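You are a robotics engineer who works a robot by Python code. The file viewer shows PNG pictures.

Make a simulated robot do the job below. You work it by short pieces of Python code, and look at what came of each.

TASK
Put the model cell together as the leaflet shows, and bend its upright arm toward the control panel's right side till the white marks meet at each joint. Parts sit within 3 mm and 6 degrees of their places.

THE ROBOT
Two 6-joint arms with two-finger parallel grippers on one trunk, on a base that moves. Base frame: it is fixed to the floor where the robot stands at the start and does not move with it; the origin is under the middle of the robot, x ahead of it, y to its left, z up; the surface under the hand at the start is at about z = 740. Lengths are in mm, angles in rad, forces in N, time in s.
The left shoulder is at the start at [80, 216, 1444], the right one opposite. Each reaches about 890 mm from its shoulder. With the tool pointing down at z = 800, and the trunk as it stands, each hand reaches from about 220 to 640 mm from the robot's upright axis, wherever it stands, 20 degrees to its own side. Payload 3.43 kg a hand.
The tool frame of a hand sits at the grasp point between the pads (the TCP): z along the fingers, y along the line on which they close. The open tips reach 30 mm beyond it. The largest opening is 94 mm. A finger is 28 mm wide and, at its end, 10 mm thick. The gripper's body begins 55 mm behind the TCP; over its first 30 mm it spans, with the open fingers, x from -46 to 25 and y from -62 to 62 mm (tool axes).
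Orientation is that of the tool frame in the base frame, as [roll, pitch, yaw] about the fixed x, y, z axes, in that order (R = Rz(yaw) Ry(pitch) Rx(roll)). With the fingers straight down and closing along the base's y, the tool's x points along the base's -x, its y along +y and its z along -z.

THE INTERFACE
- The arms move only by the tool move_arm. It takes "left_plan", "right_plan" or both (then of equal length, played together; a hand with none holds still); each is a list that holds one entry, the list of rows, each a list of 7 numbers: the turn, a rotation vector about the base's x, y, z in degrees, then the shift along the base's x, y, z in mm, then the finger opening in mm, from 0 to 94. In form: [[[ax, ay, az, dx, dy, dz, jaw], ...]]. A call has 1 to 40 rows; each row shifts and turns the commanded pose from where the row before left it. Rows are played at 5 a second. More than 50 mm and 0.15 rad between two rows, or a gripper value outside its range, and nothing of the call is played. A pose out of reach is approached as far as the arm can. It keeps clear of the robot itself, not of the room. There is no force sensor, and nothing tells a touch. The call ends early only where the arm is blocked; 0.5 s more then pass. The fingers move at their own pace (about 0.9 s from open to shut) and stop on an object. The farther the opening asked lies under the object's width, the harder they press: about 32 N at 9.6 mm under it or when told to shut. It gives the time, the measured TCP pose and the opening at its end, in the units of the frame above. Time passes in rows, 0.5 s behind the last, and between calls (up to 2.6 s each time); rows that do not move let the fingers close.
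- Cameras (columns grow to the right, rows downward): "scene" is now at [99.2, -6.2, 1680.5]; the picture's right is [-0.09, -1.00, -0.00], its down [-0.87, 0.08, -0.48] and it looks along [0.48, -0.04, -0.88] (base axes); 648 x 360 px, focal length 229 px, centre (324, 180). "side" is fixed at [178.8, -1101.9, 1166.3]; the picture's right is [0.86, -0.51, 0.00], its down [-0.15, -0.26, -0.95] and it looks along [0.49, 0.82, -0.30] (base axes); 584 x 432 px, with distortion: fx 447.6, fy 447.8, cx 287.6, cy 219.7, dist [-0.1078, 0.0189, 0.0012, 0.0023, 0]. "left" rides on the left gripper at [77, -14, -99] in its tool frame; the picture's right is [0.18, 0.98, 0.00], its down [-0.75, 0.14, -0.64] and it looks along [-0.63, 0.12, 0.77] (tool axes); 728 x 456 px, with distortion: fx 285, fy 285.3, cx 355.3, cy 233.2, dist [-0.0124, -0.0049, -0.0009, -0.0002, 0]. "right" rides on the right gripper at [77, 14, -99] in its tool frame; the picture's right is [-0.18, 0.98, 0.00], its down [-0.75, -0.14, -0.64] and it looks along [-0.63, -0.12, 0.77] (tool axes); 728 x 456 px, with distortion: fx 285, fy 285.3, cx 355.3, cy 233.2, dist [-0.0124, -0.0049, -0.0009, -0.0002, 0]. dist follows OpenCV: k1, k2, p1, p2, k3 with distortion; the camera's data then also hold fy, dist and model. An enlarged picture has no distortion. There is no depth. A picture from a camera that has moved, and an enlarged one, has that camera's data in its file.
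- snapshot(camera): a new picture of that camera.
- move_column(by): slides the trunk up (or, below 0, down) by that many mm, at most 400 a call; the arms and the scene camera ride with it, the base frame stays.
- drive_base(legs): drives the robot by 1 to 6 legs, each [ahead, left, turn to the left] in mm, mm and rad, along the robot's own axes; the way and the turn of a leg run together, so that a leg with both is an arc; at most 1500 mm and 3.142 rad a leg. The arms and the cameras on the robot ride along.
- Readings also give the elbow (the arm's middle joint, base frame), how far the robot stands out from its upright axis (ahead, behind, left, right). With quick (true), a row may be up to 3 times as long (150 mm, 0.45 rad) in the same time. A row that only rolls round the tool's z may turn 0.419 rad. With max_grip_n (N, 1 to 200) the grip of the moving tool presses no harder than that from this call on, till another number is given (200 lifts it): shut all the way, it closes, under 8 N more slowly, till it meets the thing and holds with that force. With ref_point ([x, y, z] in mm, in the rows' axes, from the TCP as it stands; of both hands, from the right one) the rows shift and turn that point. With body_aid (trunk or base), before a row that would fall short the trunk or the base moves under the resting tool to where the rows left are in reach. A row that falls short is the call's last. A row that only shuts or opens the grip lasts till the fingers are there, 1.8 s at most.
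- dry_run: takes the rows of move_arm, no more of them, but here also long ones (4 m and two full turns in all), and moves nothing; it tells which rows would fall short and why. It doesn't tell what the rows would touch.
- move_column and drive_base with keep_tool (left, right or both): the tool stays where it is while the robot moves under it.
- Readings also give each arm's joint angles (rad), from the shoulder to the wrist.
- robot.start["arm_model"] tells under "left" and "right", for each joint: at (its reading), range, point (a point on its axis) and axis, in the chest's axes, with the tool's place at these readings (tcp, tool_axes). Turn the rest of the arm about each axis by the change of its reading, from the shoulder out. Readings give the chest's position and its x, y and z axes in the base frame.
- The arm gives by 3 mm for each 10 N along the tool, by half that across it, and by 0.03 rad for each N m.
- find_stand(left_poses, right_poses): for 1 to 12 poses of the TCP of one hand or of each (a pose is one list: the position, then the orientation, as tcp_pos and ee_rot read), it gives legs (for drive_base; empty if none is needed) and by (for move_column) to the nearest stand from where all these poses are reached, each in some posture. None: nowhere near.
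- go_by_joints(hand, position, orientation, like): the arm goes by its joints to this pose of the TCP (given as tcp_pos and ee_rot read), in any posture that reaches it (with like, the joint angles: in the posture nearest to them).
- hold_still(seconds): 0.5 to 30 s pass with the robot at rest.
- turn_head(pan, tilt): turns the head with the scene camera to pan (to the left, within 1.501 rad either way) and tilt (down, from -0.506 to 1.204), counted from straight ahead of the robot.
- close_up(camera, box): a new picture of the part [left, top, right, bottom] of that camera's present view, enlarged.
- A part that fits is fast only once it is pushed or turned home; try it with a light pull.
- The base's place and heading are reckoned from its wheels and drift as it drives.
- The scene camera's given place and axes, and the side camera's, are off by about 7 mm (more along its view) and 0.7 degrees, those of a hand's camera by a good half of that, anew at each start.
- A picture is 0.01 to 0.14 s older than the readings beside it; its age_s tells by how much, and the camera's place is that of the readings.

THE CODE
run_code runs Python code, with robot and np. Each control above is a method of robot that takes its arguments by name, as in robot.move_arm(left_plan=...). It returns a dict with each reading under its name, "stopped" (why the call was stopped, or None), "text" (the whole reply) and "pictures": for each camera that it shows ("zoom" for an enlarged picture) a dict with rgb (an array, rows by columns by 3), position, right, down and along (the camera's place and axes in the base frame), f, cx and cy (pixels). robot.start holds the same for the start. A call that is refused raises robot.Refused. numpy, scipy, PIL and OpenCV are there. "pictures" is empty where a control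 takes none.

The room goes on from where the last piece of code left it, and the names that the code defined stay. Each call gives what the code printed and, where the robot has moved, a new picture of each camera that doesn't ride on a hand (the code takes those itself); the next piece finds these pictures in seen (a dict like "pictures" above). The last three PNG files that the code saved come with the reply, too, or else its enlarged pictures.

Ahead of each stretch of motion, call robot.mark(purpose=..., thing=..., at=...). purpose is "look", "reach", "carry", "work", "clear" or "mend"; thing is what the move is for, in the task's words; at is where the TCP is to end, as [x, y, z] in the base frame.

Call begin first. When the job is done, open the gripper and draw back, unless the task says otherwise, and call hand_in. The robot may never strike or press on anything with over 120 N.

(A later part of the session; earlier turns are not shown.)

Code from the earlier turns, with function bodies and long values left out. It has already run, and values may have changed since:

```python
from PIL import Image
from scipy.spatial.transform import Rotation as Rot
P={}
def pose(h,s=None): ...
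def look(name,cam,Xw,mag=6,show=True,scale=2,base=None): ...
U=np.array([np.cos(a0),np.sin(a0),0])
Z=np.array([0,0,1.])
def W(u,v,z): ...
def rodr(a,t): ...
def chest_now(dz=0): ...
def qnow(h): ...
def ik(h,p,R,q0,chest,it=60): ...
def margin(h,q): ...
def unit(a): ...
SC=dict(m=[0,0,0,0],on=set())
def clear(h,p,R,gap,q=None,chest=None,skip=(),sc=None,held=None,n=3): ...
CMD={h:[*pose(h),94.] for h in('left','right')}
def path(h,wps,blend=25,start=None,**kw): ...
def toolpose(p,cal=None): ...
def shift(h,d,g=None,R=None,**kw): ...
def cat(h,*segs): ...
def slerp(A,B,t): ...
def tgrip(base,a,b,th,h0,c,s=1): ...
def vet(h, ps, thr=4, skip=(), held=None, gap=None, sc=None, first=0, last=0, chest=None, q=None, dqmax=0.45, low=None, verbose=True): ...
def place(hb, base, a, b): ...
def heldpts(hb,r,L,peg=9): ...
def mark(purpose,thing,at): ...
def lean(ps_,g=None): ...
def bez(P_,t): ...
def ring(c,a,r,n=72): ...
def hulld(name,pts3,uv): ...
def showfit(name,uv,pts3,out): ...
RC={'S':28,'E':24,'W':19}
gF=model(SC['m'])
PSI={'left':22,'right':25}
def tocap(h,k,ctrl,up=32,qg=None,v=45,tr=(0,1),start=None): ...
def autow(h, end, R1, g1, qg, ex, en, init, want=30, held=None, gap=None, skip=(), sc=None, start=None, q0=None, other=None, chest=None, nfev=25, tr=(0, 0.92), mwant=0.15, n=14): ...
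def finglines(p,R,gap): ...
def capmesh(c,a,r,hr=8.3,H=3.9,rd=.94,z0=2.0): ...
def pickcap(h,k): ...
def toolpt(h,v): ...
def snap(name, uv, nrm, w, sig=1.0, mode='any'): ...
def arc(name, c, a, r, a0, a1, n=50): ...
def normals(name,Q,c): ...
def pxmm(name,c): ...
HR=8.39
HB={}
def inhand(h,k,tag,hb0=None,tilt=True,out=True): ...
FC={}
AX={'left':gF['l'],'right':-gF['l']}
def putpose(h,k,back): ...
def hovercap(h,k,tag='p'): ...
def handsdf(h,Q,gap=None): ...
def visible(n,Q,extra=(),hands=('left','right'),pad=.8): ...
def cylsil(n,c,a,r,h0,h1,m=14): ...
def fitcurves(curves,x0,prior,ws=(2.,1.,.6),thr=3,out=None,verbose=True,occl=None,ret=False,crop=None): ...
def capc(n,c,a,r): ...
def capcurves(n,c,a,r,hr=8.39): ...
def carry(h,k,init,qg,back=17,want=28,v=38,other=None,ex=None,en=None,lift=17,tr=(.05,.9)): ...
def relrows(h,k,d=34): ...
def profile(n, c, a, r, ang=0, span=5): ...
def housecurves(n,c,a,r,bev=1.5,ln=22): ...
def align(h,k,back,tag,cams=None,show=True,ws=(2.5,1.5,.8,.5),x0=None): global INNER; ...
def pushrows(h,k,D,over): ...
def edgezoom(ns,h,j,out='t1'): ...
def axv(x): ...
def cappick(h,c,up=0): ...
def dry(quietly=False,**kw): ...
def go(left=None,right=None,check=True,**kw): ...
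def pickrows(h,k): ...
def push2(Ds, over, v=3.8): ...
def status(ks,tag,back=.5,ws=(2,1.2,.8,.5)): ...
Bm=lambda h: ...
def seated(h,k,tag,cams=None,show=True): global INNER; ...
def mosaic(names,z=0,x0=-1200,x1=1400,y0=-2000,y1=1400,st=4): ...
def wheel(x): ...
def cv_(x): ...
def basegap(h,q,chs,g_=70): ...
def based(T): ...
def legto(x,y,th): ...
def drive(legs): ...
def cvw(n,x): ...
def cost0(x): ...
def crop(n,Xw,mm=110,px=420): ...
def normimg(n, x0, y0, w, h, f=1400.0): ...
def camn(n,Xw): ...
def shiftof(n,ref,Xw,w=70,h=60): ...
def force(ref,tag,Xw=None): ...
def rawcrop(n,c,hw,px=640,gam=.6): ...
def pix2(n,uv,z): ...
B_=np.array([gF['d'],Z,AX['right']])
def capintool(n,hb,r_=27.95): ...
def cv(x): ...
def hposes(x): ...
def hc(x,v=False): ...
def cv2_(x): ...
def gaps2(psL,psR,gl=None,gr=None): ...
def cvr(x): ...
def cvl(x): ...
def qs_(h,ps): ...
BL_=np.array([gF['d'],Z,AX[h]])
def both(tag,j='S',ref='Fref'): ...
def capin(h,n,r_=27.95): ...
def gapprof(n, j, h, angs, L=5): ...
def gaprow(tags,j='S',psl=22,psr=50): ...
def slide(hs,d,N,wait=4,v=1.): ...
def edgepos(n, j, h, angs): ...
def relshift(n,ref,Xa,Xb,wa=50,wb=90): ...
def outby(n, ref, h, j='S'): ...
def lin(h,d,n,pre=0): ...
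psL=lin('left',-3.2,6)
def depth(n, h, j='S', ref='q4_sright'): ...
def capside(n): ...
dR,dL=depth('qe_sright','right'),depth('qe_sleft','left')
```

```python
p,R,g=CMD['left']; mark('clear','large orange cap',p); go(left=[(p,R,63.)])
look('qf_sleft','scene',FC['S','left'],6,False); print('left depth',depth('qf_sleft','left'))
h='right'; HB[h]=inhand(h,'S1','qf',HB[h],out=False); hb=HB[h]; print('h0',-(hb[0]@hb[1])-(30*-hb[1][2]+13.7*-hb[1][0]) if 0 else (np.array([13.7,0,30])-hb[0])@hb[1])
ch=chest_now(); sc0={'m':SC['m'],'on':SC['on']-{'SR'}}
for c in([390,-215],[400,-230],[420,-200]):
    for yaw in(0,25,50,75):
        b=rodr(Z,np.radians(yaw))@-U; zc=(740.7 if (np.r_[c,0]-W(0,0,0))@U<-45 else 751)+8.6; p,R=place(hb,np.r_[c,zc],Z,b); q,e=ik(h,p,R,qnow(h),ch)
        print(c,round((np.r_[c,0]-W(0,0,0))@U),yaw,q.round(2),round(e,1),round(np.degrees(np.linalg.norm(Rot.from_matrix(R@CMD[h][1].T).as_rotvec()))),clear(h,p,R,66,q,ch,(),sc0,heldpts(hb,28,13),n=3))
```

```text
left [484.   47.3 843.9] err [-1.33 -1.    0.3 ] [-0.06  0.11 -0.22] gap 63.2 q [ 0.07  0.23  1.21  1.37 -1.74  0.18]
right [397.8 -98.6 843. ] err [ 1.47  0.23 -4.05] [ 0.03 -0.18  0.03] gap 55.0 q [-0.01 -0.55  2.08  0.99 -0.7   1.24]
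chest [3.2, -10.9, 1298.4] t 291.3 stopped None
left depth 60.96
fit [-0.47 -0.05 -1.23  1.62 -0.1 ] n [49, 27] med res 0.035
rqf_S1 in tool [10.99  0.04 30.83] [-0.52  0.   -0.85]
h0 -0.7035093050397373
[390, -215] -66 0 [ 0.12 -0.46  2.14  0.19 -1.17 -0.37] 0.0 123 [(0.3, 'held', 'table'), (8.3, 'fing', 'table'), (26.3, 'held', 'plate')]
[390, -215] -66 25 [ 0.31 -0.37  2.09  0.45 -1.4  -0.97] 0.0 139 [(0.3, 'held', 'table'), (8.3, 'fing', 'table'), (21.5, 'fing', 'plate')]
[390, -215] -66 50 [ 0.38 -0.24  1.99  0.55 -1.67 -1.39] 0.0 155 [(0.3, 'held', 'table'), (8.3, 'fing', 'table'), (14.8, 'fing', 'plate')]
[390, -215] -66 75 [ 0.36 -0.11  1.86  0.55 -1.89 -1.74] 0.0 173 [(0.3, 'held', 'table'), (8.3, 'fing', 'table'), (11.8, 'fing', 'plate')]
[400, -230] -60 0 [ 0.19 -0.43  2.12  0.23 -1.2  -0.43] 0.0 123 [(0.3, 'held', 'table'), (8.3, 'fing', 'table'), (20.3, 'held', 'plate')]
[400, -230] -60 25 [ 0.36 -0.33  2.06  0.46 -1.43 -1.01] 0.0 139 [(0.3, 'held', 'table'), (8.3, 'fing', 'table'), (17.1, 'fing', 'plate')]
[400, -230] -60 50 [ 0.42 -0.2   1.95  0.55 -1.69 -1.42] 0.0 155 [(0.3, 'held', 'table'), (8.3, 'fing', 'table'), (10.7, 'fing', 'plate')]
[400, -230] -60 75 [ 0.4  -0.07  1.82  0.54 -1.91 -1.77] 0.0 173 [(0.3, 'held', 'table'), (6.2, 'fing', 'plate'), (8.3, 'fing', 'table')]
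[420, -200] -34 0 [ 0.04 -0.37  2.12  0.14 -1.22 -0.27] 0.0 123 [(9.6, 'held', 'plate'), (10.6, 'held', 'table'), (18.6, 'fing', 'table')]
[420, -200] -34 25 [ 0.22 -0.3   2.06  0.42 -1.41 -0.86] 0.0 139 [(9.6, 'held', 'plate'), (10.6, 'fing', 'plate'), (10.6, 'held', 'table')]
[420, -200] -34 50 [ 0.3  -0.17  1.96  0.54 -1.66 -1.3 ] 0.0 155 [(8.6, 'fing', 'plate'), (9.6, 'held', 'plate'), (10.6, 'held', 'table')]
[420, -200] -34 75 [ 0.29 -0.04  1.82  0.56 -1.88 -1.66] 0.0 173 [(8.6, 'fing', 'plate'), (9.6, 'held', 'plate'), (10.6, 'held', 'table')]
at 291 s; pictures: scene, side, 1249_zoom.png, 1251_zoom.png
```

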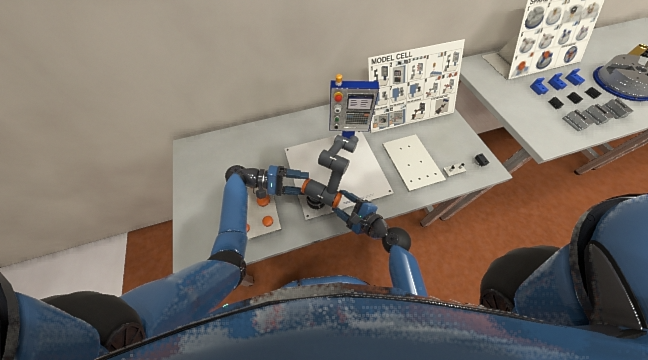

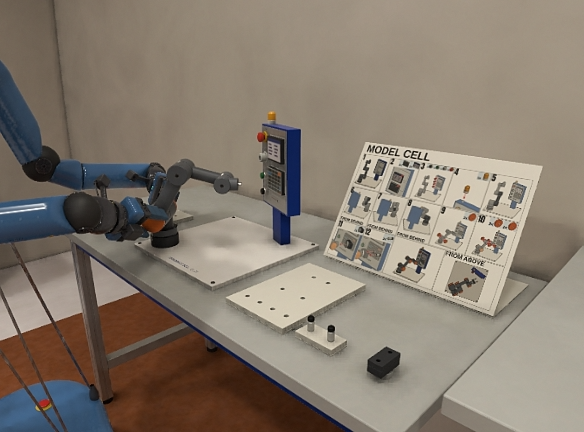

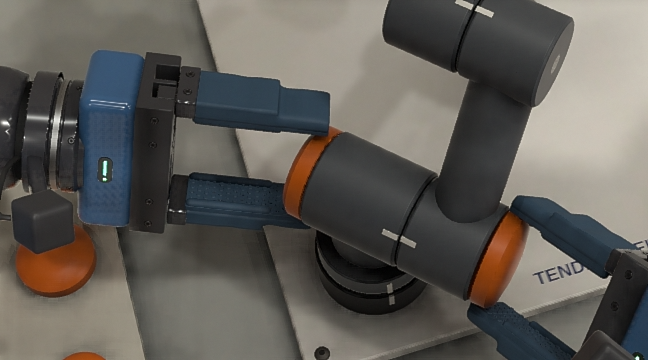

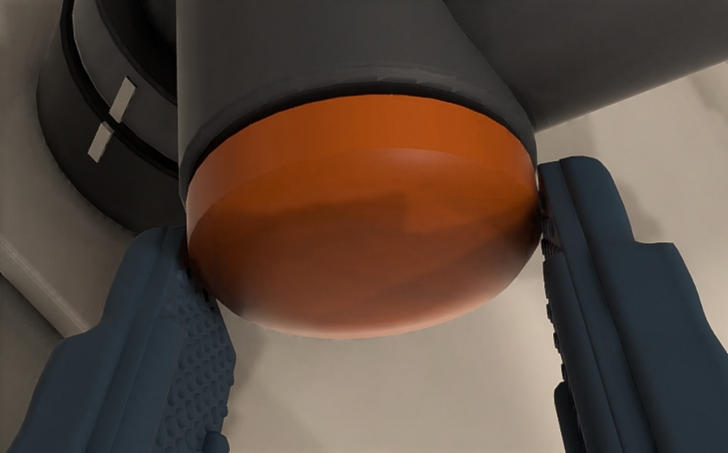

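```python
SC['on']|={'SL'}; SC['on']-={'SR'}; sc0={'m':SC['m'],'on':SC['on']}
d_=gF['d']; l_=AX['left']; cen=(FC['S','left']+FC['S','right'])/2
pl0,Rl0=tgrip(np.zeros(3),Z,-U,28,2.2,3.5,1); HBP=(Rl0.T@(-pl0),Rl0.T@Z)    # pinch on the peg: same geometry, on the flat side
heldR=heldpts(HB['right'],28,13)
for s,lz,dz in((85,0,20),(80,0,50),(80,-15,50),(60,-10,75),(85,-25,30),(70,-25,65)):
    M=cen-s*d_+lz*l_+dz*Z; pr,Rr=place(HB['right'],M,-l_,lean(50)); pl,Rl=place(HBP,M,l_,lean(22))
    qr,er=ik('right',pr,Rr,qnow('right'),ch); ql,el=ik('left',pl+15*l_,Rl,qnow('left'),ch)
    print(s,lz,dz,qr.round(2),round(margin('right',qr).min(),2),clear('right',pr,Rr,64,qr,ch,(),sc0,heldR,n=1),ql.round(2),round(margin('left',ql).min(),2),clear('left',pl,Rl,22,ql,ch,(),sc0,n=1))
```

```text
85 0 20 [-0.71 -0.58  2.18 -0.18 -0.45  2.57] 0.39 [(21.6, 'fing', 'msh')] [ 0.14 -0.04  1.61  1.39 -1.82  0.3 ] 0.18 [(37.0, 'fing', 'msh')]
80 0 50 [-0.68 -0.58  2.27 -0.1  -0.53  2.48] 0.3 [(39.5, 'held', 'msh')] [ 0.13 -0.04  1.7   1.41 -1.83  0.39] 0.18 [(43.6, 'fing', 'msh')]
80 -15 50 [-0.64 -0.62  2.29 -0.04 -0.51  2.41] 0.28 [(39.5, 'held', 'msh')] [ 0.09 -0.06  1.73  1.41 -1.8   0.4 ] 0.21 [(43.6, 'fing', 'msh')]
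60 -10 75 [-0.53 -0.58  2.35  0.15 -0.62  2.22] 0.22 [(38.5, 'fing', 'mup')] [ 0.07 -0.01  1.75  1.42 -1.78  0.48] 0.22 [(39.5, 'fing', 'msh')]
85 -25 30 [-0.65 -0.65  2.24 -0.07 -0.43  2.45] 0.33 [(28.2, 'fing', 'msh')] [ 0.08 -0.09  1.69  1.4  -1.77  0.34] 0.24 [(41.1, 'fing', 'msh')]
70 -25 65 [-0.55 -0.64  2.34  0.13 -0.55  2.23] 0.22 [(39.3, 'held', 'msh')] [ 0.05 -0.06  1.77  1.42 -1.76  0.45] 0.24 [(41.2, 'fing', 'msh')]
at 291 s; pictures: none, as the robot has not moved
```

```python
M=cen-80*d_-15*l_+50*Z; pr,Rr=place(HB['right'],M,-l_,lean(50)); pl,Rl=place(HBP,M,l_,lean(22))
h='right'; p,R,g=CMD[h]; Rr=R; pr=M-Rr@HB[h][0]; o1=path(h,[(p-14*l_,R,g)],v=7,v0=3,v1=8,acc=4); st=o1[-1]
wr=[(bez([st[0],st[0]-14*l_-8*d_+6*Z,st[0]-12*l_-92*d_+55*Z,pr-22*l_-4*d_,pr],t),Rr,g) for t in np.linspace(0,1,13)[1:]]
psR=[(p,R,g)]*3+o1+path(h,wr,blend=10,v=26,start=st,v0=8); vet(h,psR,thr=6,held=heldR,gap=56,first=6,low=-12)
h='left'; p,R,g=CMD[h]; o1=path(h,[(p+16*l_,R,g)],v=9,v0=3,v1=9,acc=5); st=o1[-1]; pe=pl+17*l_
wl=[(bez([st[0],st[0]+14*l_-6*d_+4*Z,st[0]+10*l_-90*d_+52*Z,pe+22*l_,pe],t),slerp(R,Rl,t),g+(22-g)*np.clip(t*1.6-.45,0,1)) for t in np.linspace(0,1,13)[1:]]
psL=[(p,R,g)]*3+o1+path(h,wl,blend=10,v=26,start=st,v0=8); vet(h,psL,thr=6,first=6,low=1); print(gaps2(psL,psR,None,56))
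print([clear('right',p,R,56,None,ch,(),sc0,heldR,n=1)[0][0] for p,R,g in psR],[clear('left',p,R,g,None,ch,(),sc0,n=1)[0][0] for p,R,g in psL])
mark('mend','large orange cap',pr); go(left=psL,right=psR,max_grip_n=200)
look('pn_l','left',M,3); look('pn_s','scene',M,5)
```

```text
right 12 rows; ik err 0.0 margin 0.26 min|j6| 0.45 max dq 0.43 q end [-0.61 -0.62  2.28  0.05 -0.48  2.32] [(-7.8, 0, ('held', 'msh')), (-5.9, 0, ('held', 'mup')), (0.5, 0, ('fing', 'msh')), (1.9, 0, ('fing', 'mup'))]
left 13 rows; ik err 0.0 margin 0.13 min|j6| 1.74 max dq 0.11 q end [ 0.1  -0.06  1.72  1.41 -1.8   0.4 ] [(0.9, 0, ('fing', 'msh')), (4.1, 0, ('fing', 'mbase')), (35.2, 5, ('body', 'E1')), (40.0, 5, ('body', 'ctray'))]
Traceback (most recent call last):
  File "code236", line 7, in <module>
    psL=[(p,R,g)]*3+o1+path(h,wl,blend=10,v=26,start=st,v0=8); vet(h,psL,thr=6,first=6,low=1); print(gaps2(psL,psR,None,56))
                                                               ~~~^^^^^^^^^^^^^^^^^^^^^^^^^^^
  File "code56", line 15, in vet
    assert em<.6 and mm>.01 and dqm<dqmax and not bad,('path refused',em,mm,dqm,bad[:6])
           ^^^^^^^^^^^^^^^^^^^^^^^^^^^^^^^^^^^^^^^^^^
AssertionError: ('path refused', np.float64(0.01465184461028457), np.float64(0.13189547663211254), np.float64(0.11339722270247066), [(0, 'fing', 'msh', 0.9), (1, 'fing', 'msh', 0.9), (1, 'fing', 'msh', 0.9), (2, 'fing', 'msh', 0.9), (2, 'fing', 'msh', 0.9), (3, 'fing', 'msh', 0.9)])
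at 291 s; pictures: none, as the robot has not moved
```

```python
h='right'; p,R,g=CMD[h]; o1=path(h,[(p-14*l_,R,g)],v=7,v0=3,v1=8,acc=4); st=o1[-1]
psR=[(p,R,g)]*3+o1+path(h,wr,blend=10,v=18,start=st,v0=8); vet(h,psR,thr=6,held=heldR,gap=56,first=6,low=-12)
h='left'; p,R,g=CMD[h]; o1=path(h,[(p+16*l_,R,g)],v=9,v0=3,v1=9,acc=5); st=o1[-1]
psL=[(p,R,g)]*3+o1+path(h,wl,blend=10,v=18,start=st,v0=8); vet(h,psL,thr=6,first=6,low=0); print(gaps2(psL,psR,None,56))
print([clear('right',p,R,56,None,ch,(),sc0,heldR,n=1)[0][0] for p,R,g in psR],[clear('left',p,R,g,None,ch,(),sc0,n=1)[0][0] for p,R,g in psL])
mark('mend','large orange cap',pr); go(left=psL,right=psR,max_grip_n=200)
look('pn_l','left',M,3); look('pn_s','scene',M,5)
```

```text
right 14 rows; ik err 0.0 margin 0.26 min|j6| 0.44 max dq 0.32 q end [-0.61 -0.62  2.28  0.05 -0.48  2.32] [(-7.8, 0, ('held', 'msh')), (-5.9, 0, ('held', 'mup')), (0.5, 0, ('fing', 'msh')), (1.9, 0, ('fing', 'mup'))]
left 14 rows; ik err 0.0 margin 0.13 min|j6| 1.74 max dq 0.09 q end [ 0.1  -0.06  1.72  1.41 -1.8   0.4 ] [(0.9, 0, ('fing', 'msh')), (4.1, 0, ('fing', 'mbase')), (35.2, 5, ('body', 'E1')), (40.0, 5, ('body', 'ctray'))]
Traceback (most recent call last):
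  File "code237", line 4, in <module>
    psL=[(p,R,g)]*3+o1+path(h,wl,blend=10,v=18,start=st,v0=8); vet(h,psL,thr=6,first=6,low=0); print(gaps2(psL,psR,None,56))
                                                               ~~~^^^^^^^^^^^^^^^^^^^^^^^^^^^
  File "code56", line 15, in vet
    assert em<.6 and mm>.01 and dqm<dqmax and not bad,('path refused',em,mm,dqm,bad[:6])
           ^^^^^^^^^^^^^^^^^^^^^^^^^^^^^^^^^^^^^^^^^^
AssertionError: ('path refused', np.float64(0.01465184461028457), np.float64(0.13240402308459065), np.float64(0.08840354164561681), [(6, 'fing', 'msh', 5.5)])
at 291 s; pictures: none, as the robot has not moved
```

```python
h='left'; p,R,g=CMD[h]; o1=path(h,[(p+26*l_,R,g)],v=12,v0=3,v1=10,acc=6); st=o1[-1]
wl=[(bez([st[0],st[0]+12*l_-8*d_+5*Z,st[0]+4*l_-90*d_+52*Z,pe+22*l_,pe],t),slerp(R,Rl,t),g+(22-g)*np.clip(t*1.6-.45,0,1)) for t in np.linspace(0,1,13)[1:]]
psL=[(p,R,g)]*3+o1+path(h,wl,blend=10,v=19,start=st,v0=10); vet(h,psL,thr=8,first=6,low=0); print(gaps2(psL,psR,None,56))
print([clear('right',p,R,56,None,ch,(),sc0,heldR,n=1)[0][0] for p,R,g in psR],[clear('left',p,R,g,None,ch,(),sc0,n=1)[0][0] for p,R,g in psL])
mark('mend','large orange cap',pr); go(left=psL,right=psR,max_grip_n=200)
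look('pn_l','left',M,3); look('pn_s','scene',M,5)
```

```text
left 14 rows; ik err 0.0 margin 0.13 min|j6| 1.74 max dq 0.1 q end [ 0.1  -0.06  1.72  1.41 -1.8   0.4 ] [(0.9, 0, ('fing', 'msh')), (4.1, 0, ('fing', 'mbase')), (34.4, 5, ('body', 'E1')), (38.8, 5, ('body', 'ctray'))]
[107, 107, 107, 116, 131, 147, 156, 155, 147, 133, 110, 80, 45, 22]
[-7.8, -7.8, -7.8, -4.3, 0.9, 6.2, 11.5, 12.7, 19.3, 19.1, 27.9, 37.8, 40.6, 39.2] [0.9, 0.9, 0.9, 0.9, 2.1, 12.4, 17.2, 21.5, 23.2, 24.8, 33.3, 40.8, 43.7, 43.6]
left [392.1  46.9 889.7] err [ 0.8  -1.17 -2.14] [-0.17  0.11 -0.18] gap 21.9 q [ 0.09 -0.05  1.71  1.41 -1.8   0.39]
right [349.  -25.  890.4] err [ 0.66 -0.52 -3.87] [ 0.03 -0.18  0.03] gap 54.2 q [-0.6  -0.62  2.27  0.08 -0.47  2.29]
chest [3.3, -11.0, 1298.4] t 295.0 stopped None
at 295 s; pictures: scene, side, pn_l.png, pn_s.png
```

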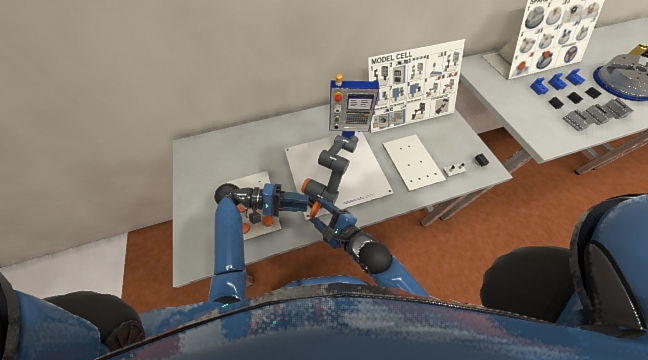

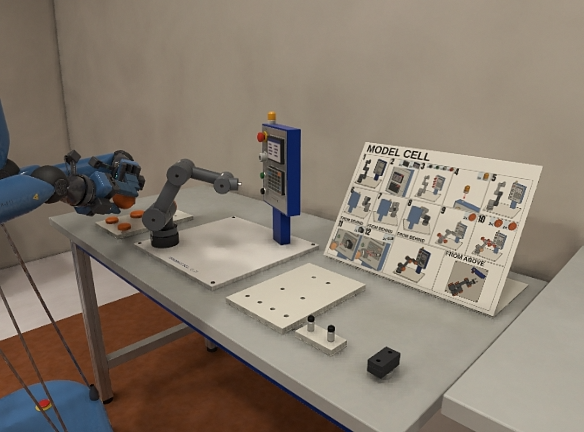

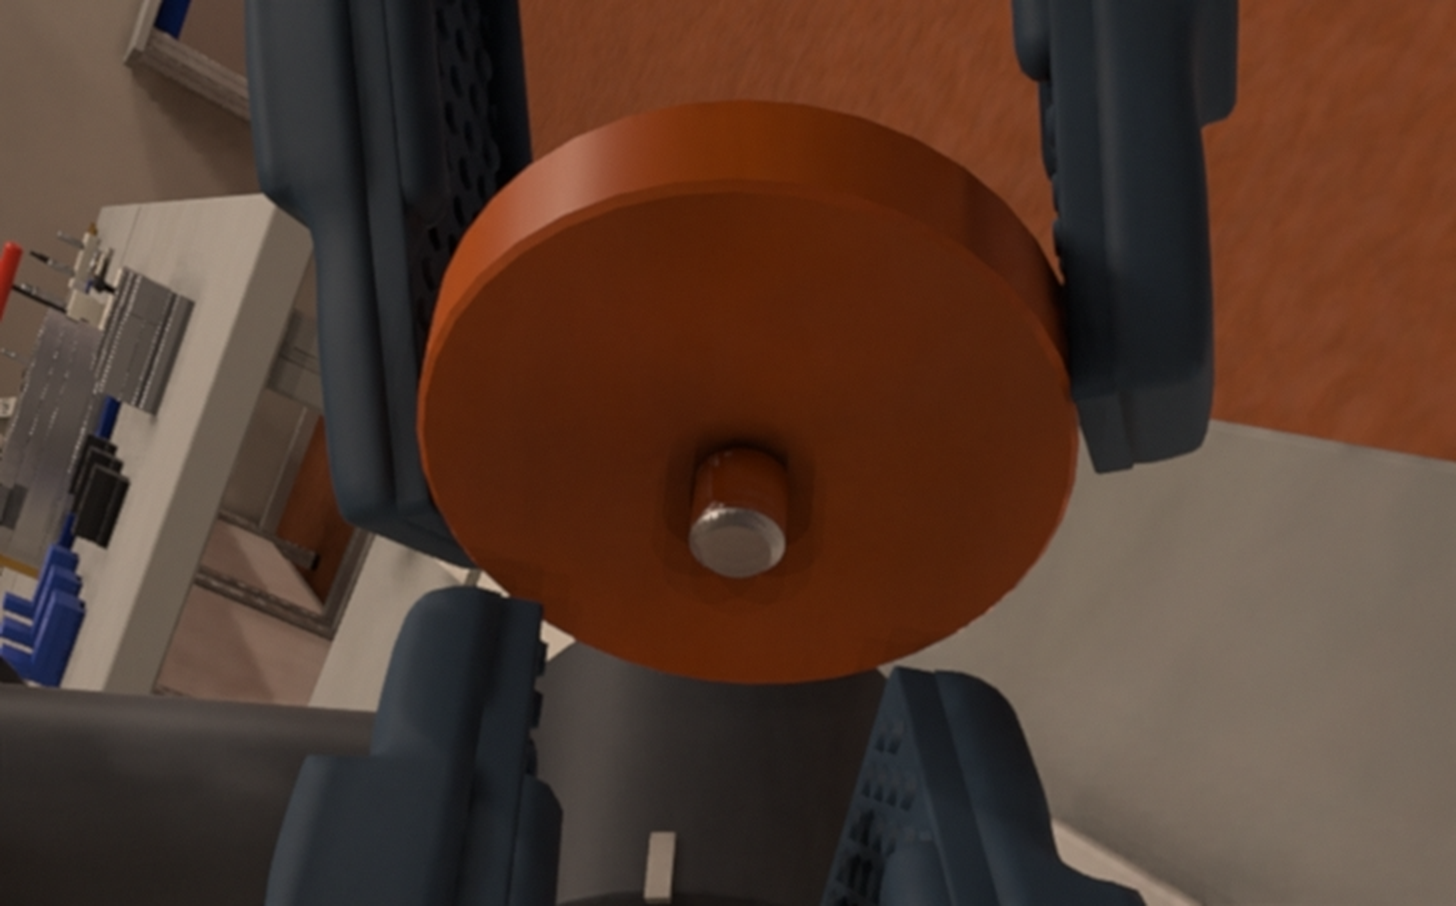

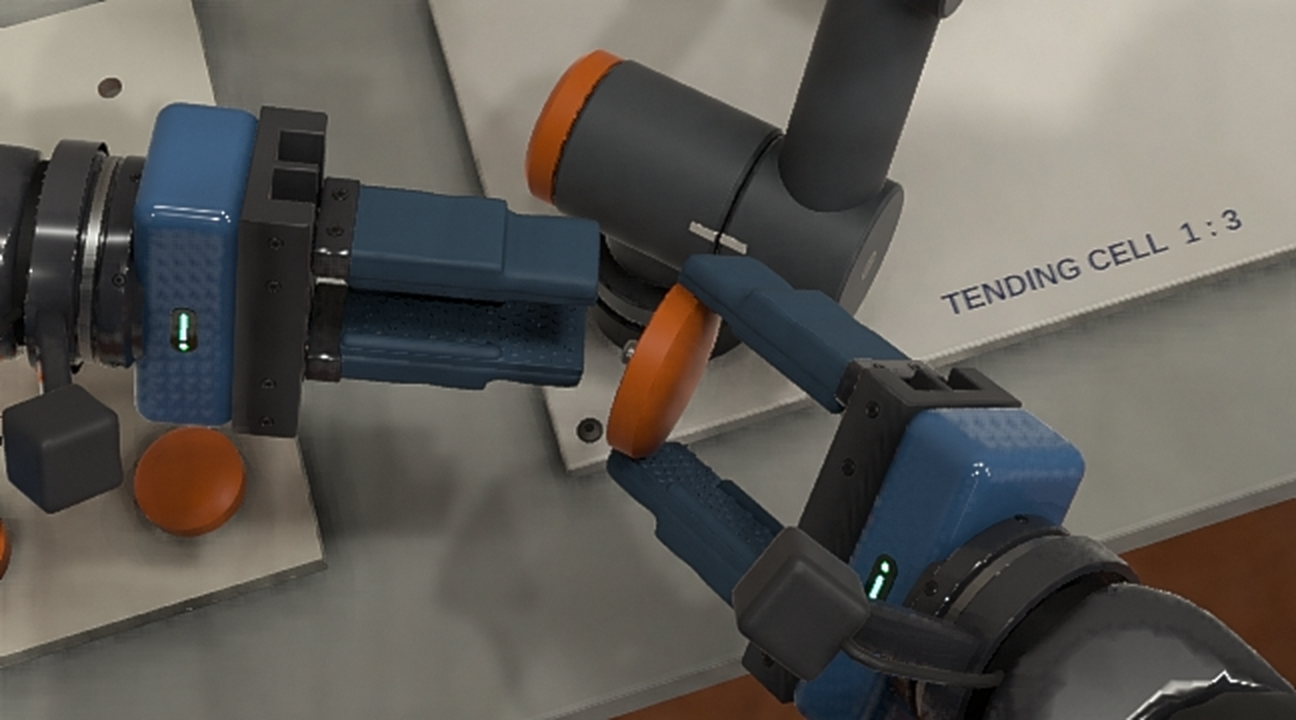

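```python
HB['right']=inhand('right','S1','pn',HB['right'],out=False); t,R=pose('right'); cC=t+R@HB['right'][0]; aC=R@HB['right'][1]; n='pn_l'
def cvp(x):
    c=cC+x[:3]; a=unit(aC+np.radians(x[4])*d_+np.radians(x[5])*Z)
    return [(n,arc(n,c+HR*a,a,27.95,-55,55,30),c+HR*a,'any',1),(n,arc(n,c,a,27.95,130,230,30),c,'any',1),(n,arc(n,c,a,27.95,-60,-25,10),c,'any',1),(n,arc(n,c-x[3]*a,a,3.95,115,245,14),c-x[3]*a,'any',1)]
xp=fitcurves(cvp,[0,0,0,8,0,0],lambda x:[x[4]*.2,x[5]*.2],ws=(5,3,2,1,.6),out=[n]); t,R=toolpose(P[n]); cL=cC+xp[:3]
Dp=t+R@HBP[0]-(cL+.5*l_); print('pinch point off d,z,out',BL_@Dp,'axis',aC@d_,aC@Z)
```

```text
fit [-0.21 -0.05  0.71  0.62  0.17] n [50, 35] med res 0.035
rpn_S1 in tool [10.78 -0.01 31.54] [-0.53 -0.   -0.85]
fit [-0.32 -1.23  1.55  7.66  0.17  0.47] n [30, 28, 10, 14] med res 0.045
pinch point off d,z,out [-0.03  1.3  17.34] axis 0.022428844387262073 -0.02830982895099601
at 295 s; pictures: f_pn_l.png
```

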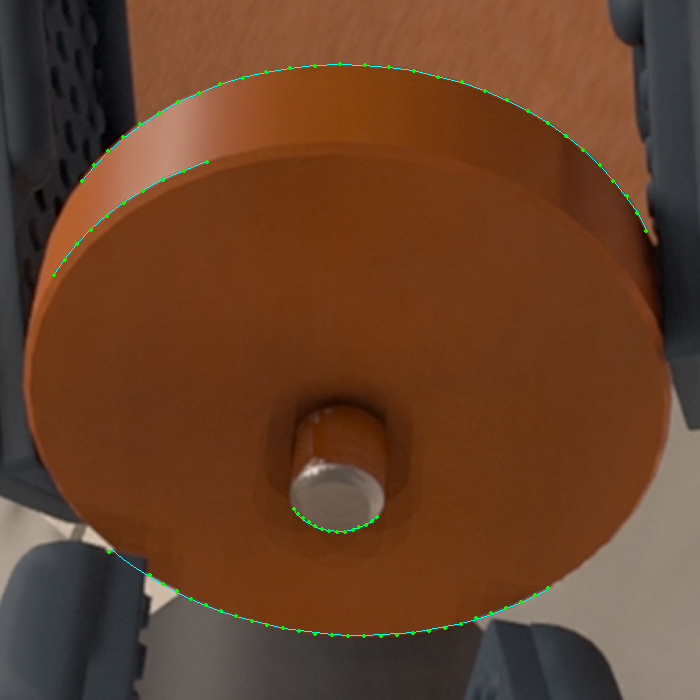

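```python
h='left'; p,R,g=CMD[h]; Dp2=Dp+.7*l_+1.*lean(22); lat=Dp2-(Dp2@l_)*l_
ps=cat(h,([(p-lat-6*l_,R,20),(p-Dp2,R,18)],dict(v=7,v1=2,acc=4,blend=3)),18,0)
mark('mend','large orange cap',p-Dp2); go(left=ps)
look('pn_l2','left',cL,3.2,False); look('pn_s2','scene',cL,6,False)
Image.fromarray(np.hstack([crop(n,cL,80,700) for n in ['pn_l2','pn_s2']])).save('hist.png')
```

```text
left [383.3  30.5 888.6] err [ 0.6  -1.69 -1.57] [ 0.04  0.11 -0.37] gap 6.1 q [ 0.04 -0.08  1.74  1.41 -1.75  0.4 ]
right [349.3 -25.1 890.8] err [ 0.96 -0.62 -3.47] [ 0.04 -0.22  0.05] gap 54.2 q [-0.6  -0.62  2.27  0.07 -0.46  2.29]
chest [3.4, -11.0, 1298.4] t 296.6 stopped None
at 297 s; pictures: scene, side, hist.png
```

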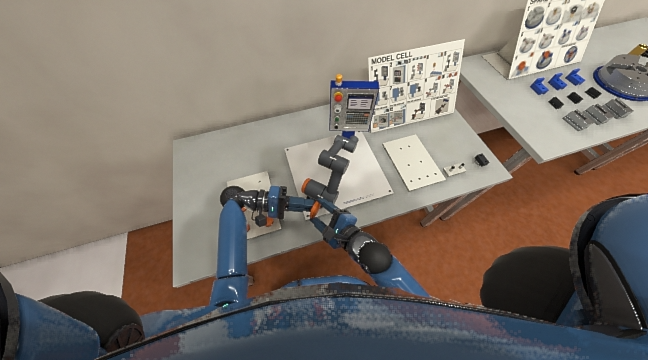

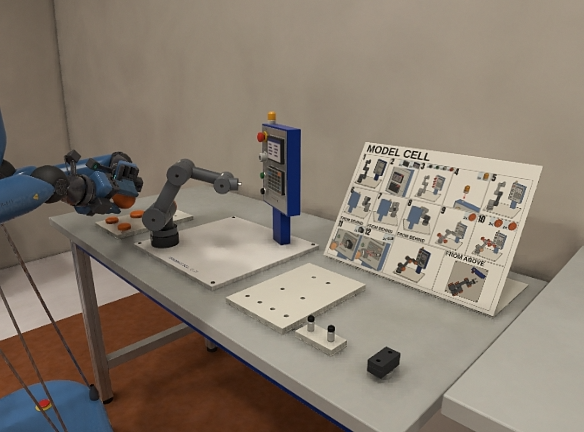

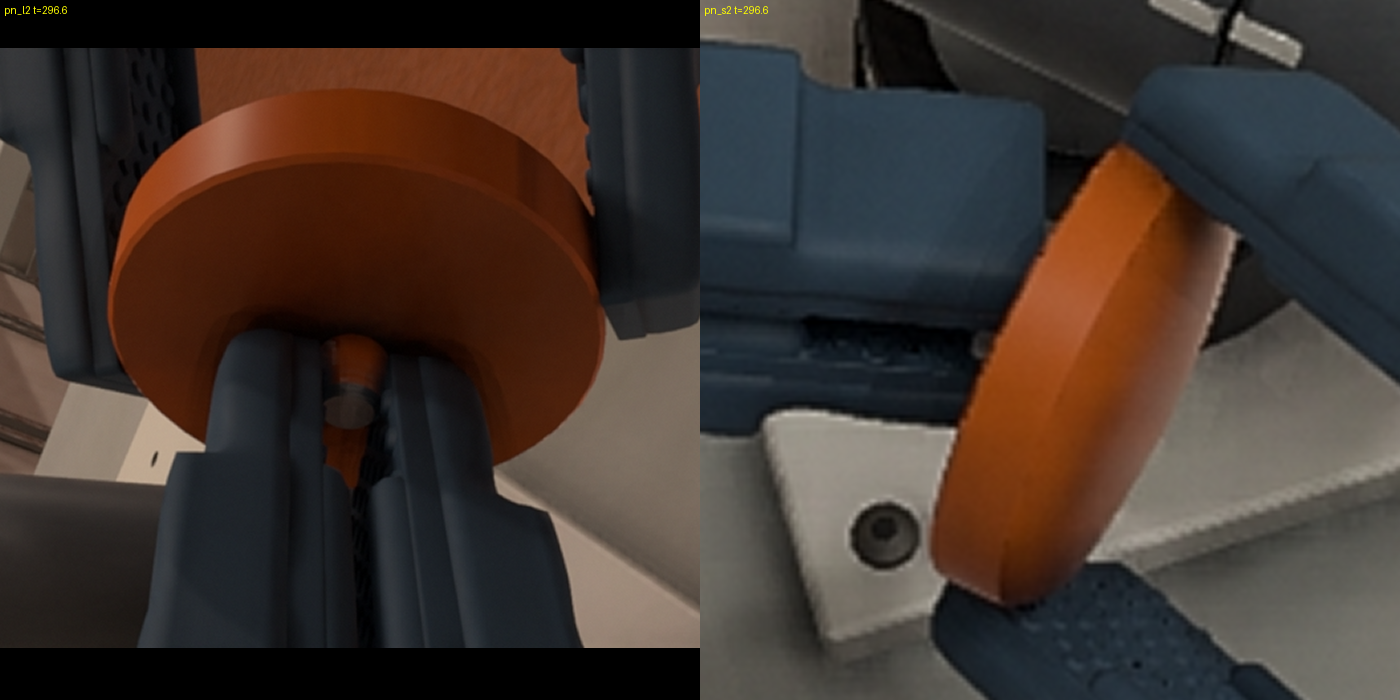

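```python
h='right'; p,R,g=CMD[h]; go(right=[(p,R,62.)])
hb=inhand(h,'S1','po',HB[h],out=False); th=np.degrees(np.arccos(-hb[1][2])); p0_,R0_=tgrip(np.zeros(3),Z,-U,th,2.3,3,1); want=R0_.T@(-p0_); dlt=R@(hb[0]-want); print(th,want,B_@dlt)
assert np.linalg.norm(dlt)<7
go(right=cat(h,([(p+dlt,R,62)],dict(v=3,acc=3)),62,45))
HB[h]=inhand(h,'S1','pq2',(want,hb[1])); hb=HB[h]; print('h0',(np.array([13.7,0,30])-hb[0])@hb[1])
```

```text
left [383.6  30.4 889. ] err [ 0.9  -1.79 -1.17] [-0.12  0.05 -0.2 ] gap 6.1 q [ 0.04 -0.08  1.74  1.41 -1.75  0.4 ]
right [349.3 -25.2 890.3] err [ 0.96 -0.72 -3.97] [ 0.14 -0.14  0.08] gap 61.9 q [-0.6  -0.62  2.27  0.08 -0.46  2.29]
chest [3.4, -11.0, 1298.4] t 297.4 stopped None
fit [ 0.56  0.93 -0.37 -0.26 -0.09] n [50, 34] med res 0.039
rpo_S1 in tool [11.33  0.92 31.16] [-0.53  0.   -0.85]
31.70340389025921 [12.36  0.   33.53] [0.51 0.82 2.56]
left [383.7  30.4 889.1] err [ 1.   -1.79 -1.07] [-0.12  0.05 -0.2 ] gap 6.1 q [ 0.04 -0.08  1.74  1.41 -1.75  0.4 ]
right [348.6 -28.3 892.3] err [ 1.16 -1.36 -2.79] [ 0.14 -0.14 -0.03] gap 54.0 q [-0.59 -0.63  2.27  0.1  -0.46  2.26]
chest [3.4, -11.0, 1298.4] t 298.8 stopped None
fit [-0.07 -0.02  0.27 -0.04 -0.39] n [50, 31] med res 0.042
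rpq2_S1 in tool [12.28 -0.02 33.8 ] [-0.53  0.01 -0.85]
h0 2.494564415220022
at 299 s; pictures: scene, side, f_rpq2_S1.png
```

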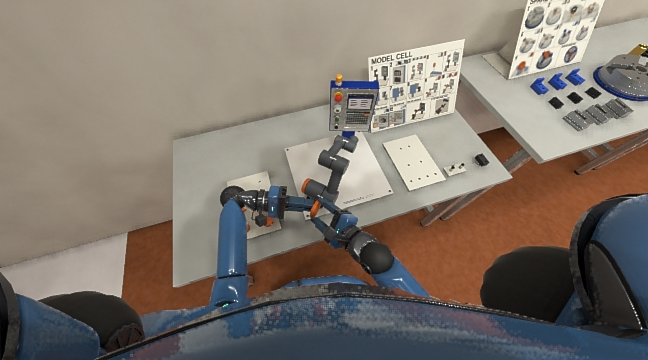

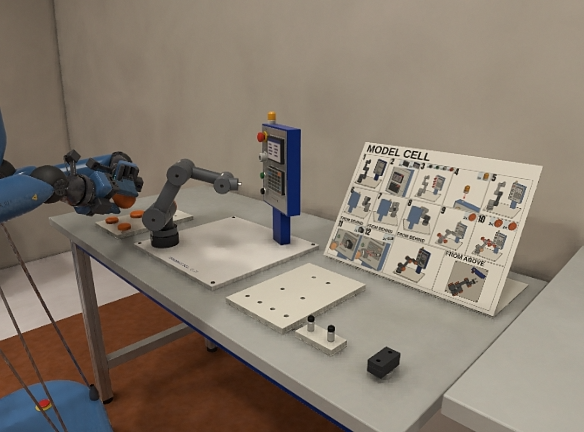

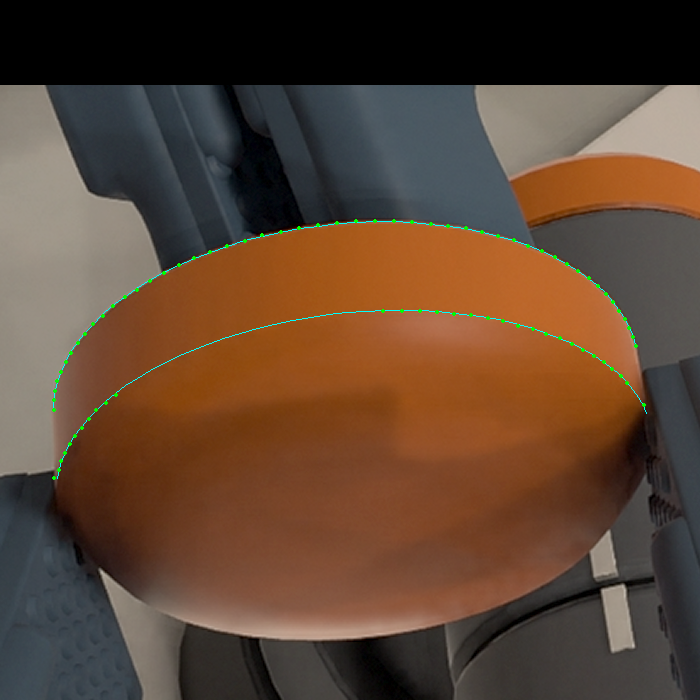

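```python
p,R,g=CMD['left']; go(left=[(p,R,22.)])
HB['right']=inhand('right','S1','pr2',HB['right'],out=False); heldR=heldpts(HB['right'],28,13); PSI['right']=48
h='right'; p,R,g=CMD[h]; p1,R1=putpose(h,'S1',15)
wr=[(bez([p,p-24*l_,p1-24*l_-90*d_+56*Z,p1-26*l_-8*d_+6*Z,p1],t),slerp(R,R1,min(1,t*1.2)),g) for t in np.linspace(0,1,15)[1:]]
psR=path(h,wr,blend=10,v=18,v0=6,v1=3); vet(h,psR,thr=5,held=heldR,gap=56)
h='left'; p,R,g=CMD[h]; pl0,Rl0=tgrip(np.zeros(3),Z,-U,28,3.,3,1); HBG_L=(Rl0.T@(-pl0),Rl0.T@Z); pGL,RGL=place(HBG_L,FC['S',h]+.7*l_,l_,lean(22)); pe=pGL+18*l_
wl=[(bez([p,p+34*l_,pe+16*l_-90*d_+54*Z,pe+20*l_-8*d_+5*Z,pe],t),slerp(R,RGL,t),g+(70-g)*np.clip(t*2-.3,0,1)) for t in np.linspace(0,1,15)[1:]]
psL=path(h,wl,blend=10,v=18,v0=6,v1=3); vet(h,psL,thr=6); print(gaps2(psL,psR,None,56))
mark('mend','large orange cap',p1); go(left=psL,right=psR)
Dr=align('right','S1',15,'r0',['right','scene'],True); print(B_@Dr); Dr2=align('right','S1',15,'r0',['right','scene','side'],False); print(B_@Dr2)
```

```text
left [384.6  31.7 888.9] err [ 1.9  -0.49 -1.27] [-0.12  0.05 -0.2 ] gap 22.4 q [ 0.05 -0.08  1.74  1.41 -1.75  0.4 ]
right [348.8 -28.3 892.8] err [ 1.36 -1.36 -2.29] [ 0.18 -0.27 -0.03] gap 54.0 q [-0.59 -0.63  2.27  0.1  -0.46  2.26]
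chest [3.3, -11.0, 1298.4] t 299.6 stopped None
fit [ 0.   -0.02  0.14  0.12  0.01] n [50, 32] med res 0.03
rpr2_S1 in tool [12.29 -0.05 33.94] [-0.53  0.01 -0.85]
right 9 rows; ik err 0.0 margin 0.25 min|j6| 0.44 max dq 0.29 q end [ 0.02 -0.59  2.11  0.98 -0.7   1.21] [(6.0, 8, ('held', 'msh')), (7.0, 8, ('held', 'mup')), (17.2, 8, ('fing', 'msh')), (19.0, 8, ('fing', 'mup'))]
left 10 rows; ik err 0.0 margin 0.13 min|j6| 1.77 max dq 0.09 q end [ 0.11  0.27  1.16  1.36 -1.77  0.16] [(9.0, 9, ('fing', 'msh')), (20.1, 9, ('fing', 'mbase')), (33.2, 9, ('body', 'E1')), (37.5, 9, ('body', 'ctray'))]
[31, 63, 96, 124, 145, 158, 162, 158, 149, 144]
left [497.1  63.9 839.3] err [ 0.88 -1.41 -2.35] [-0.23  0.06 -0.16] gap 70.3 q [ 0.1   0.28  1.14  1.36 -1.76  0.15]
right [ 387.1 -114.9  843. ] err [ 0.42 -2.27 -2.21] [ 0.1  -0.19 -0.13] gap 54.0 q [ 0.04 -0.58  2.1   1.01 -0.71  1.18]
chest [3.2, -11.0, 1298.4] t 302.1 stopped None
fit [ 0.63 -0.31  1.88  1.06  0.36 -1.82  1.08 -0.28 -1.3 ] n [50, 31, 14, 1, 25, 0, 36, 5, 0, 14, 1, 30] med res 0.046
S1 cap offset d,z,axial [ 0.63 -0.31  1.88] tilt 0.22
[ 0.63 -0.31 16.88]
fit [ 0.71 -0.41  1.84  1.11  0.43 -1.86  1.   -0.28 -1.1   0.78 -0.13 -2.83] n [50, 31, 14, 1, 25, 0, 36, 5, 0, 14, 1, 30, 7, 18] med res 0.043
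S1 cap offset d,z,axial [ 0.71 -0.41  1.84] tilt 0.22
[ 0.71 -0.41 16.84]
at 302 s; pictures: scene, side, f_r0S1_right.png
```

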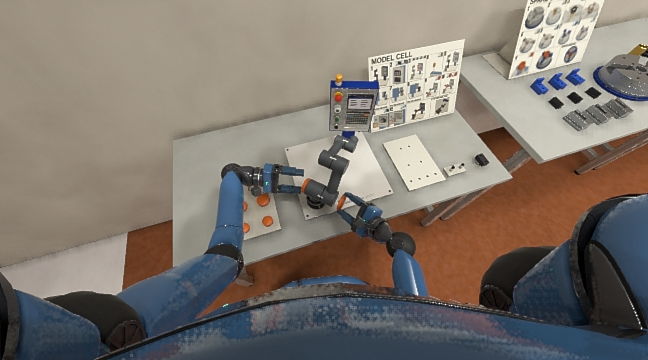

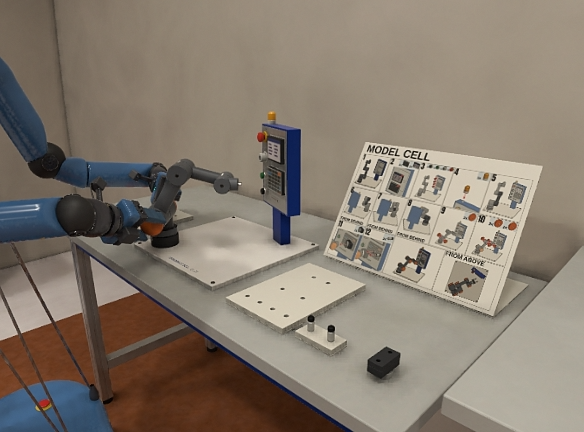

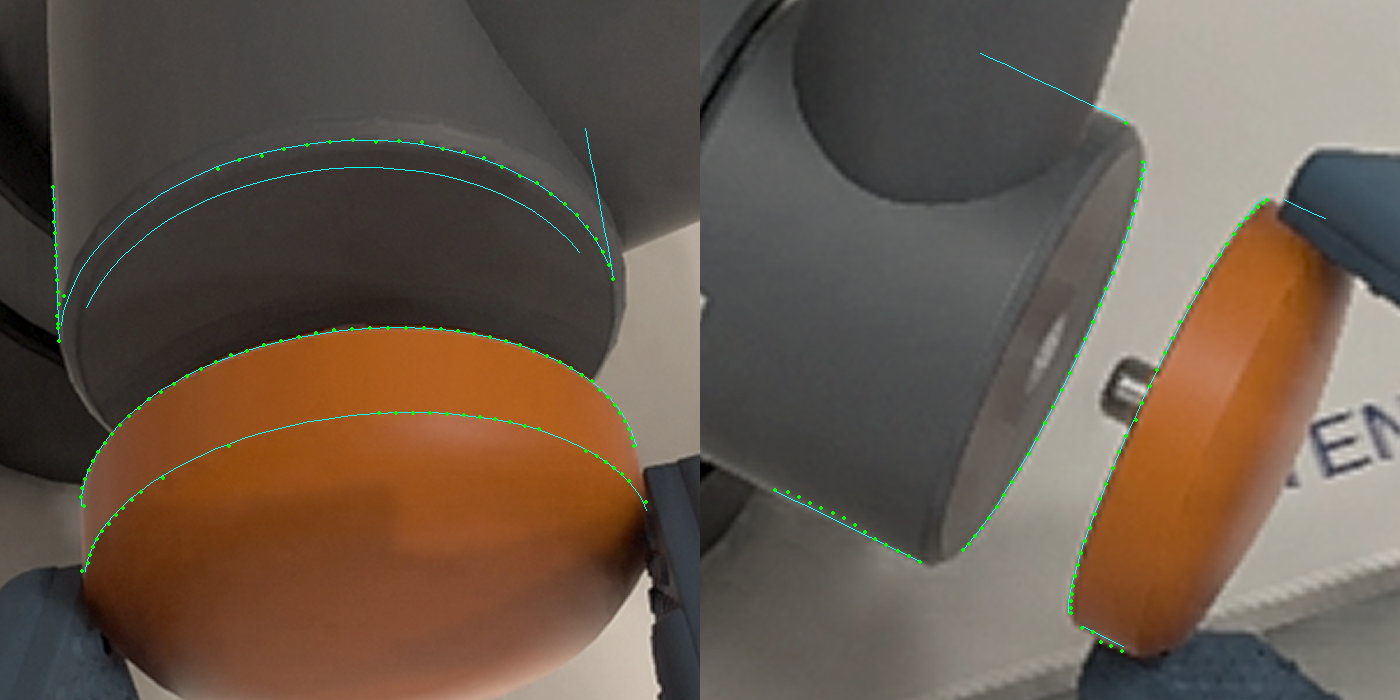

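```python
for bk in(17,17.8):
    Dr=align('right','S1',bk,'r1',['right','scene'],True); print(B_@Dr)
h='left'; n='lg_S2'; cS=FC['S',h]+.7*AX[h]; look(n,h,cS+4*AX[h],2.6,False)
xg=fitcurves(lambda x:capcurves(n,cS+x,AX[h],27.95,HR),np.zeros(3),lambda x:[0.],ws=(4,3,2,1,.6),out=[n]); t,R=toolpose(P[n])
Dg=t+R@HBG_L[0]-(cS+xg); print('grip point off d,z,axial',BL_@Dg)
```

```text
fit [ 1.93 -3.44 -0.55  0.03  0.82  1.03  1.08 -0.27 -1.3 ] n [50, 28, 14, 0, 17, 22, 36, 5, 0, 14, 1, 30] med res 0.044
S1 cap offset d,z,axial [ 1.93 -3.44 -0.55] tilt 0.22
[ 1.93 -3.44 16.45]
fit [ 1.92 -3.45 -1.36 -0.01  0.81  1.07  1.09 -0.27 -1.31] n [50, 29, 14, 0, 16, 23, 36, 5, 0, 14, 1, 30] med res 0.043
S1 cap offset d,z,axial [ 1.92 -3.45 -1.36] tilt 0.22
[ 1.92 -3.45 16.44]
fit [ 1.01  0.21 -1.12] n [50, 40] med res 0.033
grip point off d,z,axial [ 0.73 -1.95 17.01]
at 302 s; pictures: f_r1S1_right.png, f_lg_S2.png
```

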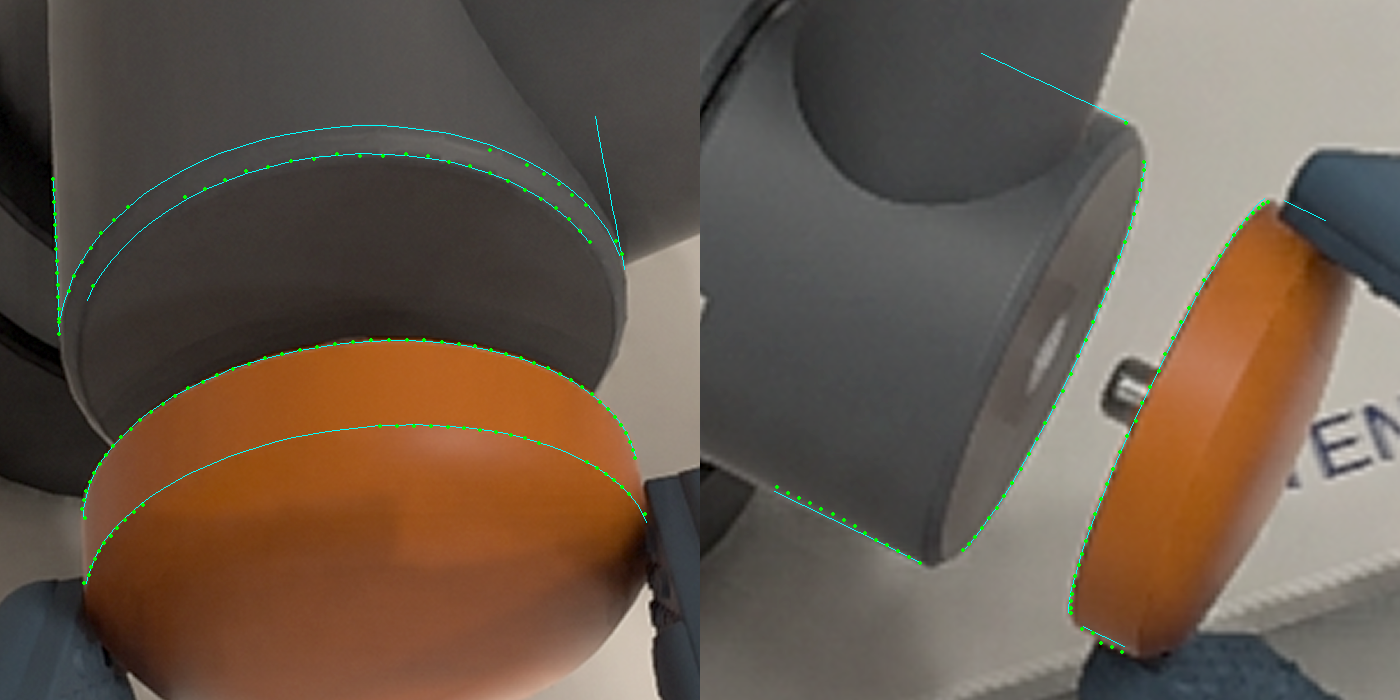

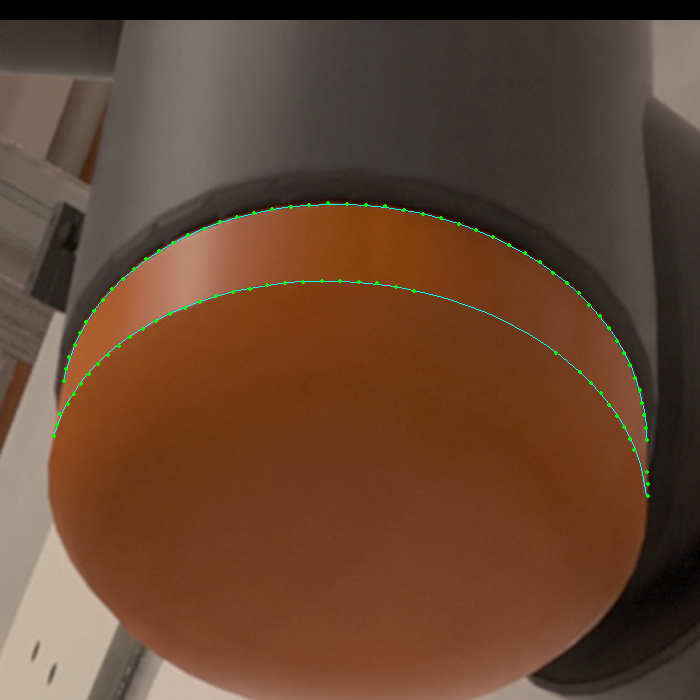

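```python
h='left'; p,R,g=CMD[h]; lat=Dg-(Dg@AX[h])*AX[h]
psL=path(h,[(p-lat-5*AX[h],R,65),(p-Dg,R,62)],v=7,v1=2,acc=4,blend=3); psR=shift('right',-(Dr-10.5*AX['right']),v=3,acc=3)
go(left=psL,right=psR)
n='lg2_S2'; look(n,h,cS+4*AX[h],2.6,False); xg=fitcurves(lambda x:capcurves(n,cS+x,AX[h],27.95,HR),np.zeros(3),lambda x:[0.],ws=(4,3,2,1,.6),verbose=False); t,R=toolpose(P[n]); Dg=t+R@HBG_L[0]-(cS+xg); print('left grip point off d,z,axial',BL_@Dg,'along closing',Dg@R[:,1])
def capside2(n,j,back,arcs=((-115,-35),(-178,-125))):
    c0=FC[j,'right']+back*AX['right']; a=AX['right']; r_=RC[j]-.05
    def cv(x):
        c=c0+x[0]*gF['d']+x[1]*Z; Q=np.array([c+HR*a+r_*lean(t) for t in np.linspace(*arcs[0],30)]); Q2=np.array([c+r_*lean(t) for t in np.linspace(*arcs[1],20)])
        return [(n,Q,c+HR*a,'any',1),(n,Q2,c,'any',1)]
    return fitcurves(cv,np.zeros(2),lambda x:[0.],ws=(3,2,1,.6),verbose=False,out=[n]).round(2)
Dr=align('right','S1',10.5,'r2',['right','scene'],True); print(B_@Dr); look('r2_side','side',FC['S','right'],6,False); print('side',capside2('r2_side','S',Dr@AX['right']))
```

```text
left [487.1  50.9 842.1] err [ 0.39 -0.28 -1.5 ] [-0.12  0.17 -0.14] gap 61.9 q [ 0.07  0.24  1.2   1.37 -1.74  0.18]
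right [ 390.  -110.   846.2] err [ 1.85 -3.45 -2.46] [0.1  0.04 0.17] gap 54.0 q [ 0.   -0.58  2.11  0.97 -0.69  1.23]
chest [3.4, -11.0, 1298.4] t 303.7 stopped None
left grip point off d,z,axial [-0.31  0.3  -0.04] along closing -0.15935180850032443
fit [ 0.05  0.28 -0.04 -0.76  0.27  0.25  1.26 -0.39 -1.59] n [50, 31, 14, 1, 24, 29, 36, 5, 0, 14, 1, 30] med res 0.049
S1 cap offset d,z,axial [ 0.05  0.28 -0.04] tilt 0.18
[ 0.05  0.28 10.46]
side [-0.27  0.44]
at 304 s; pictures: scene, side, f_r2S1_right.png, f_r2_side.png
```

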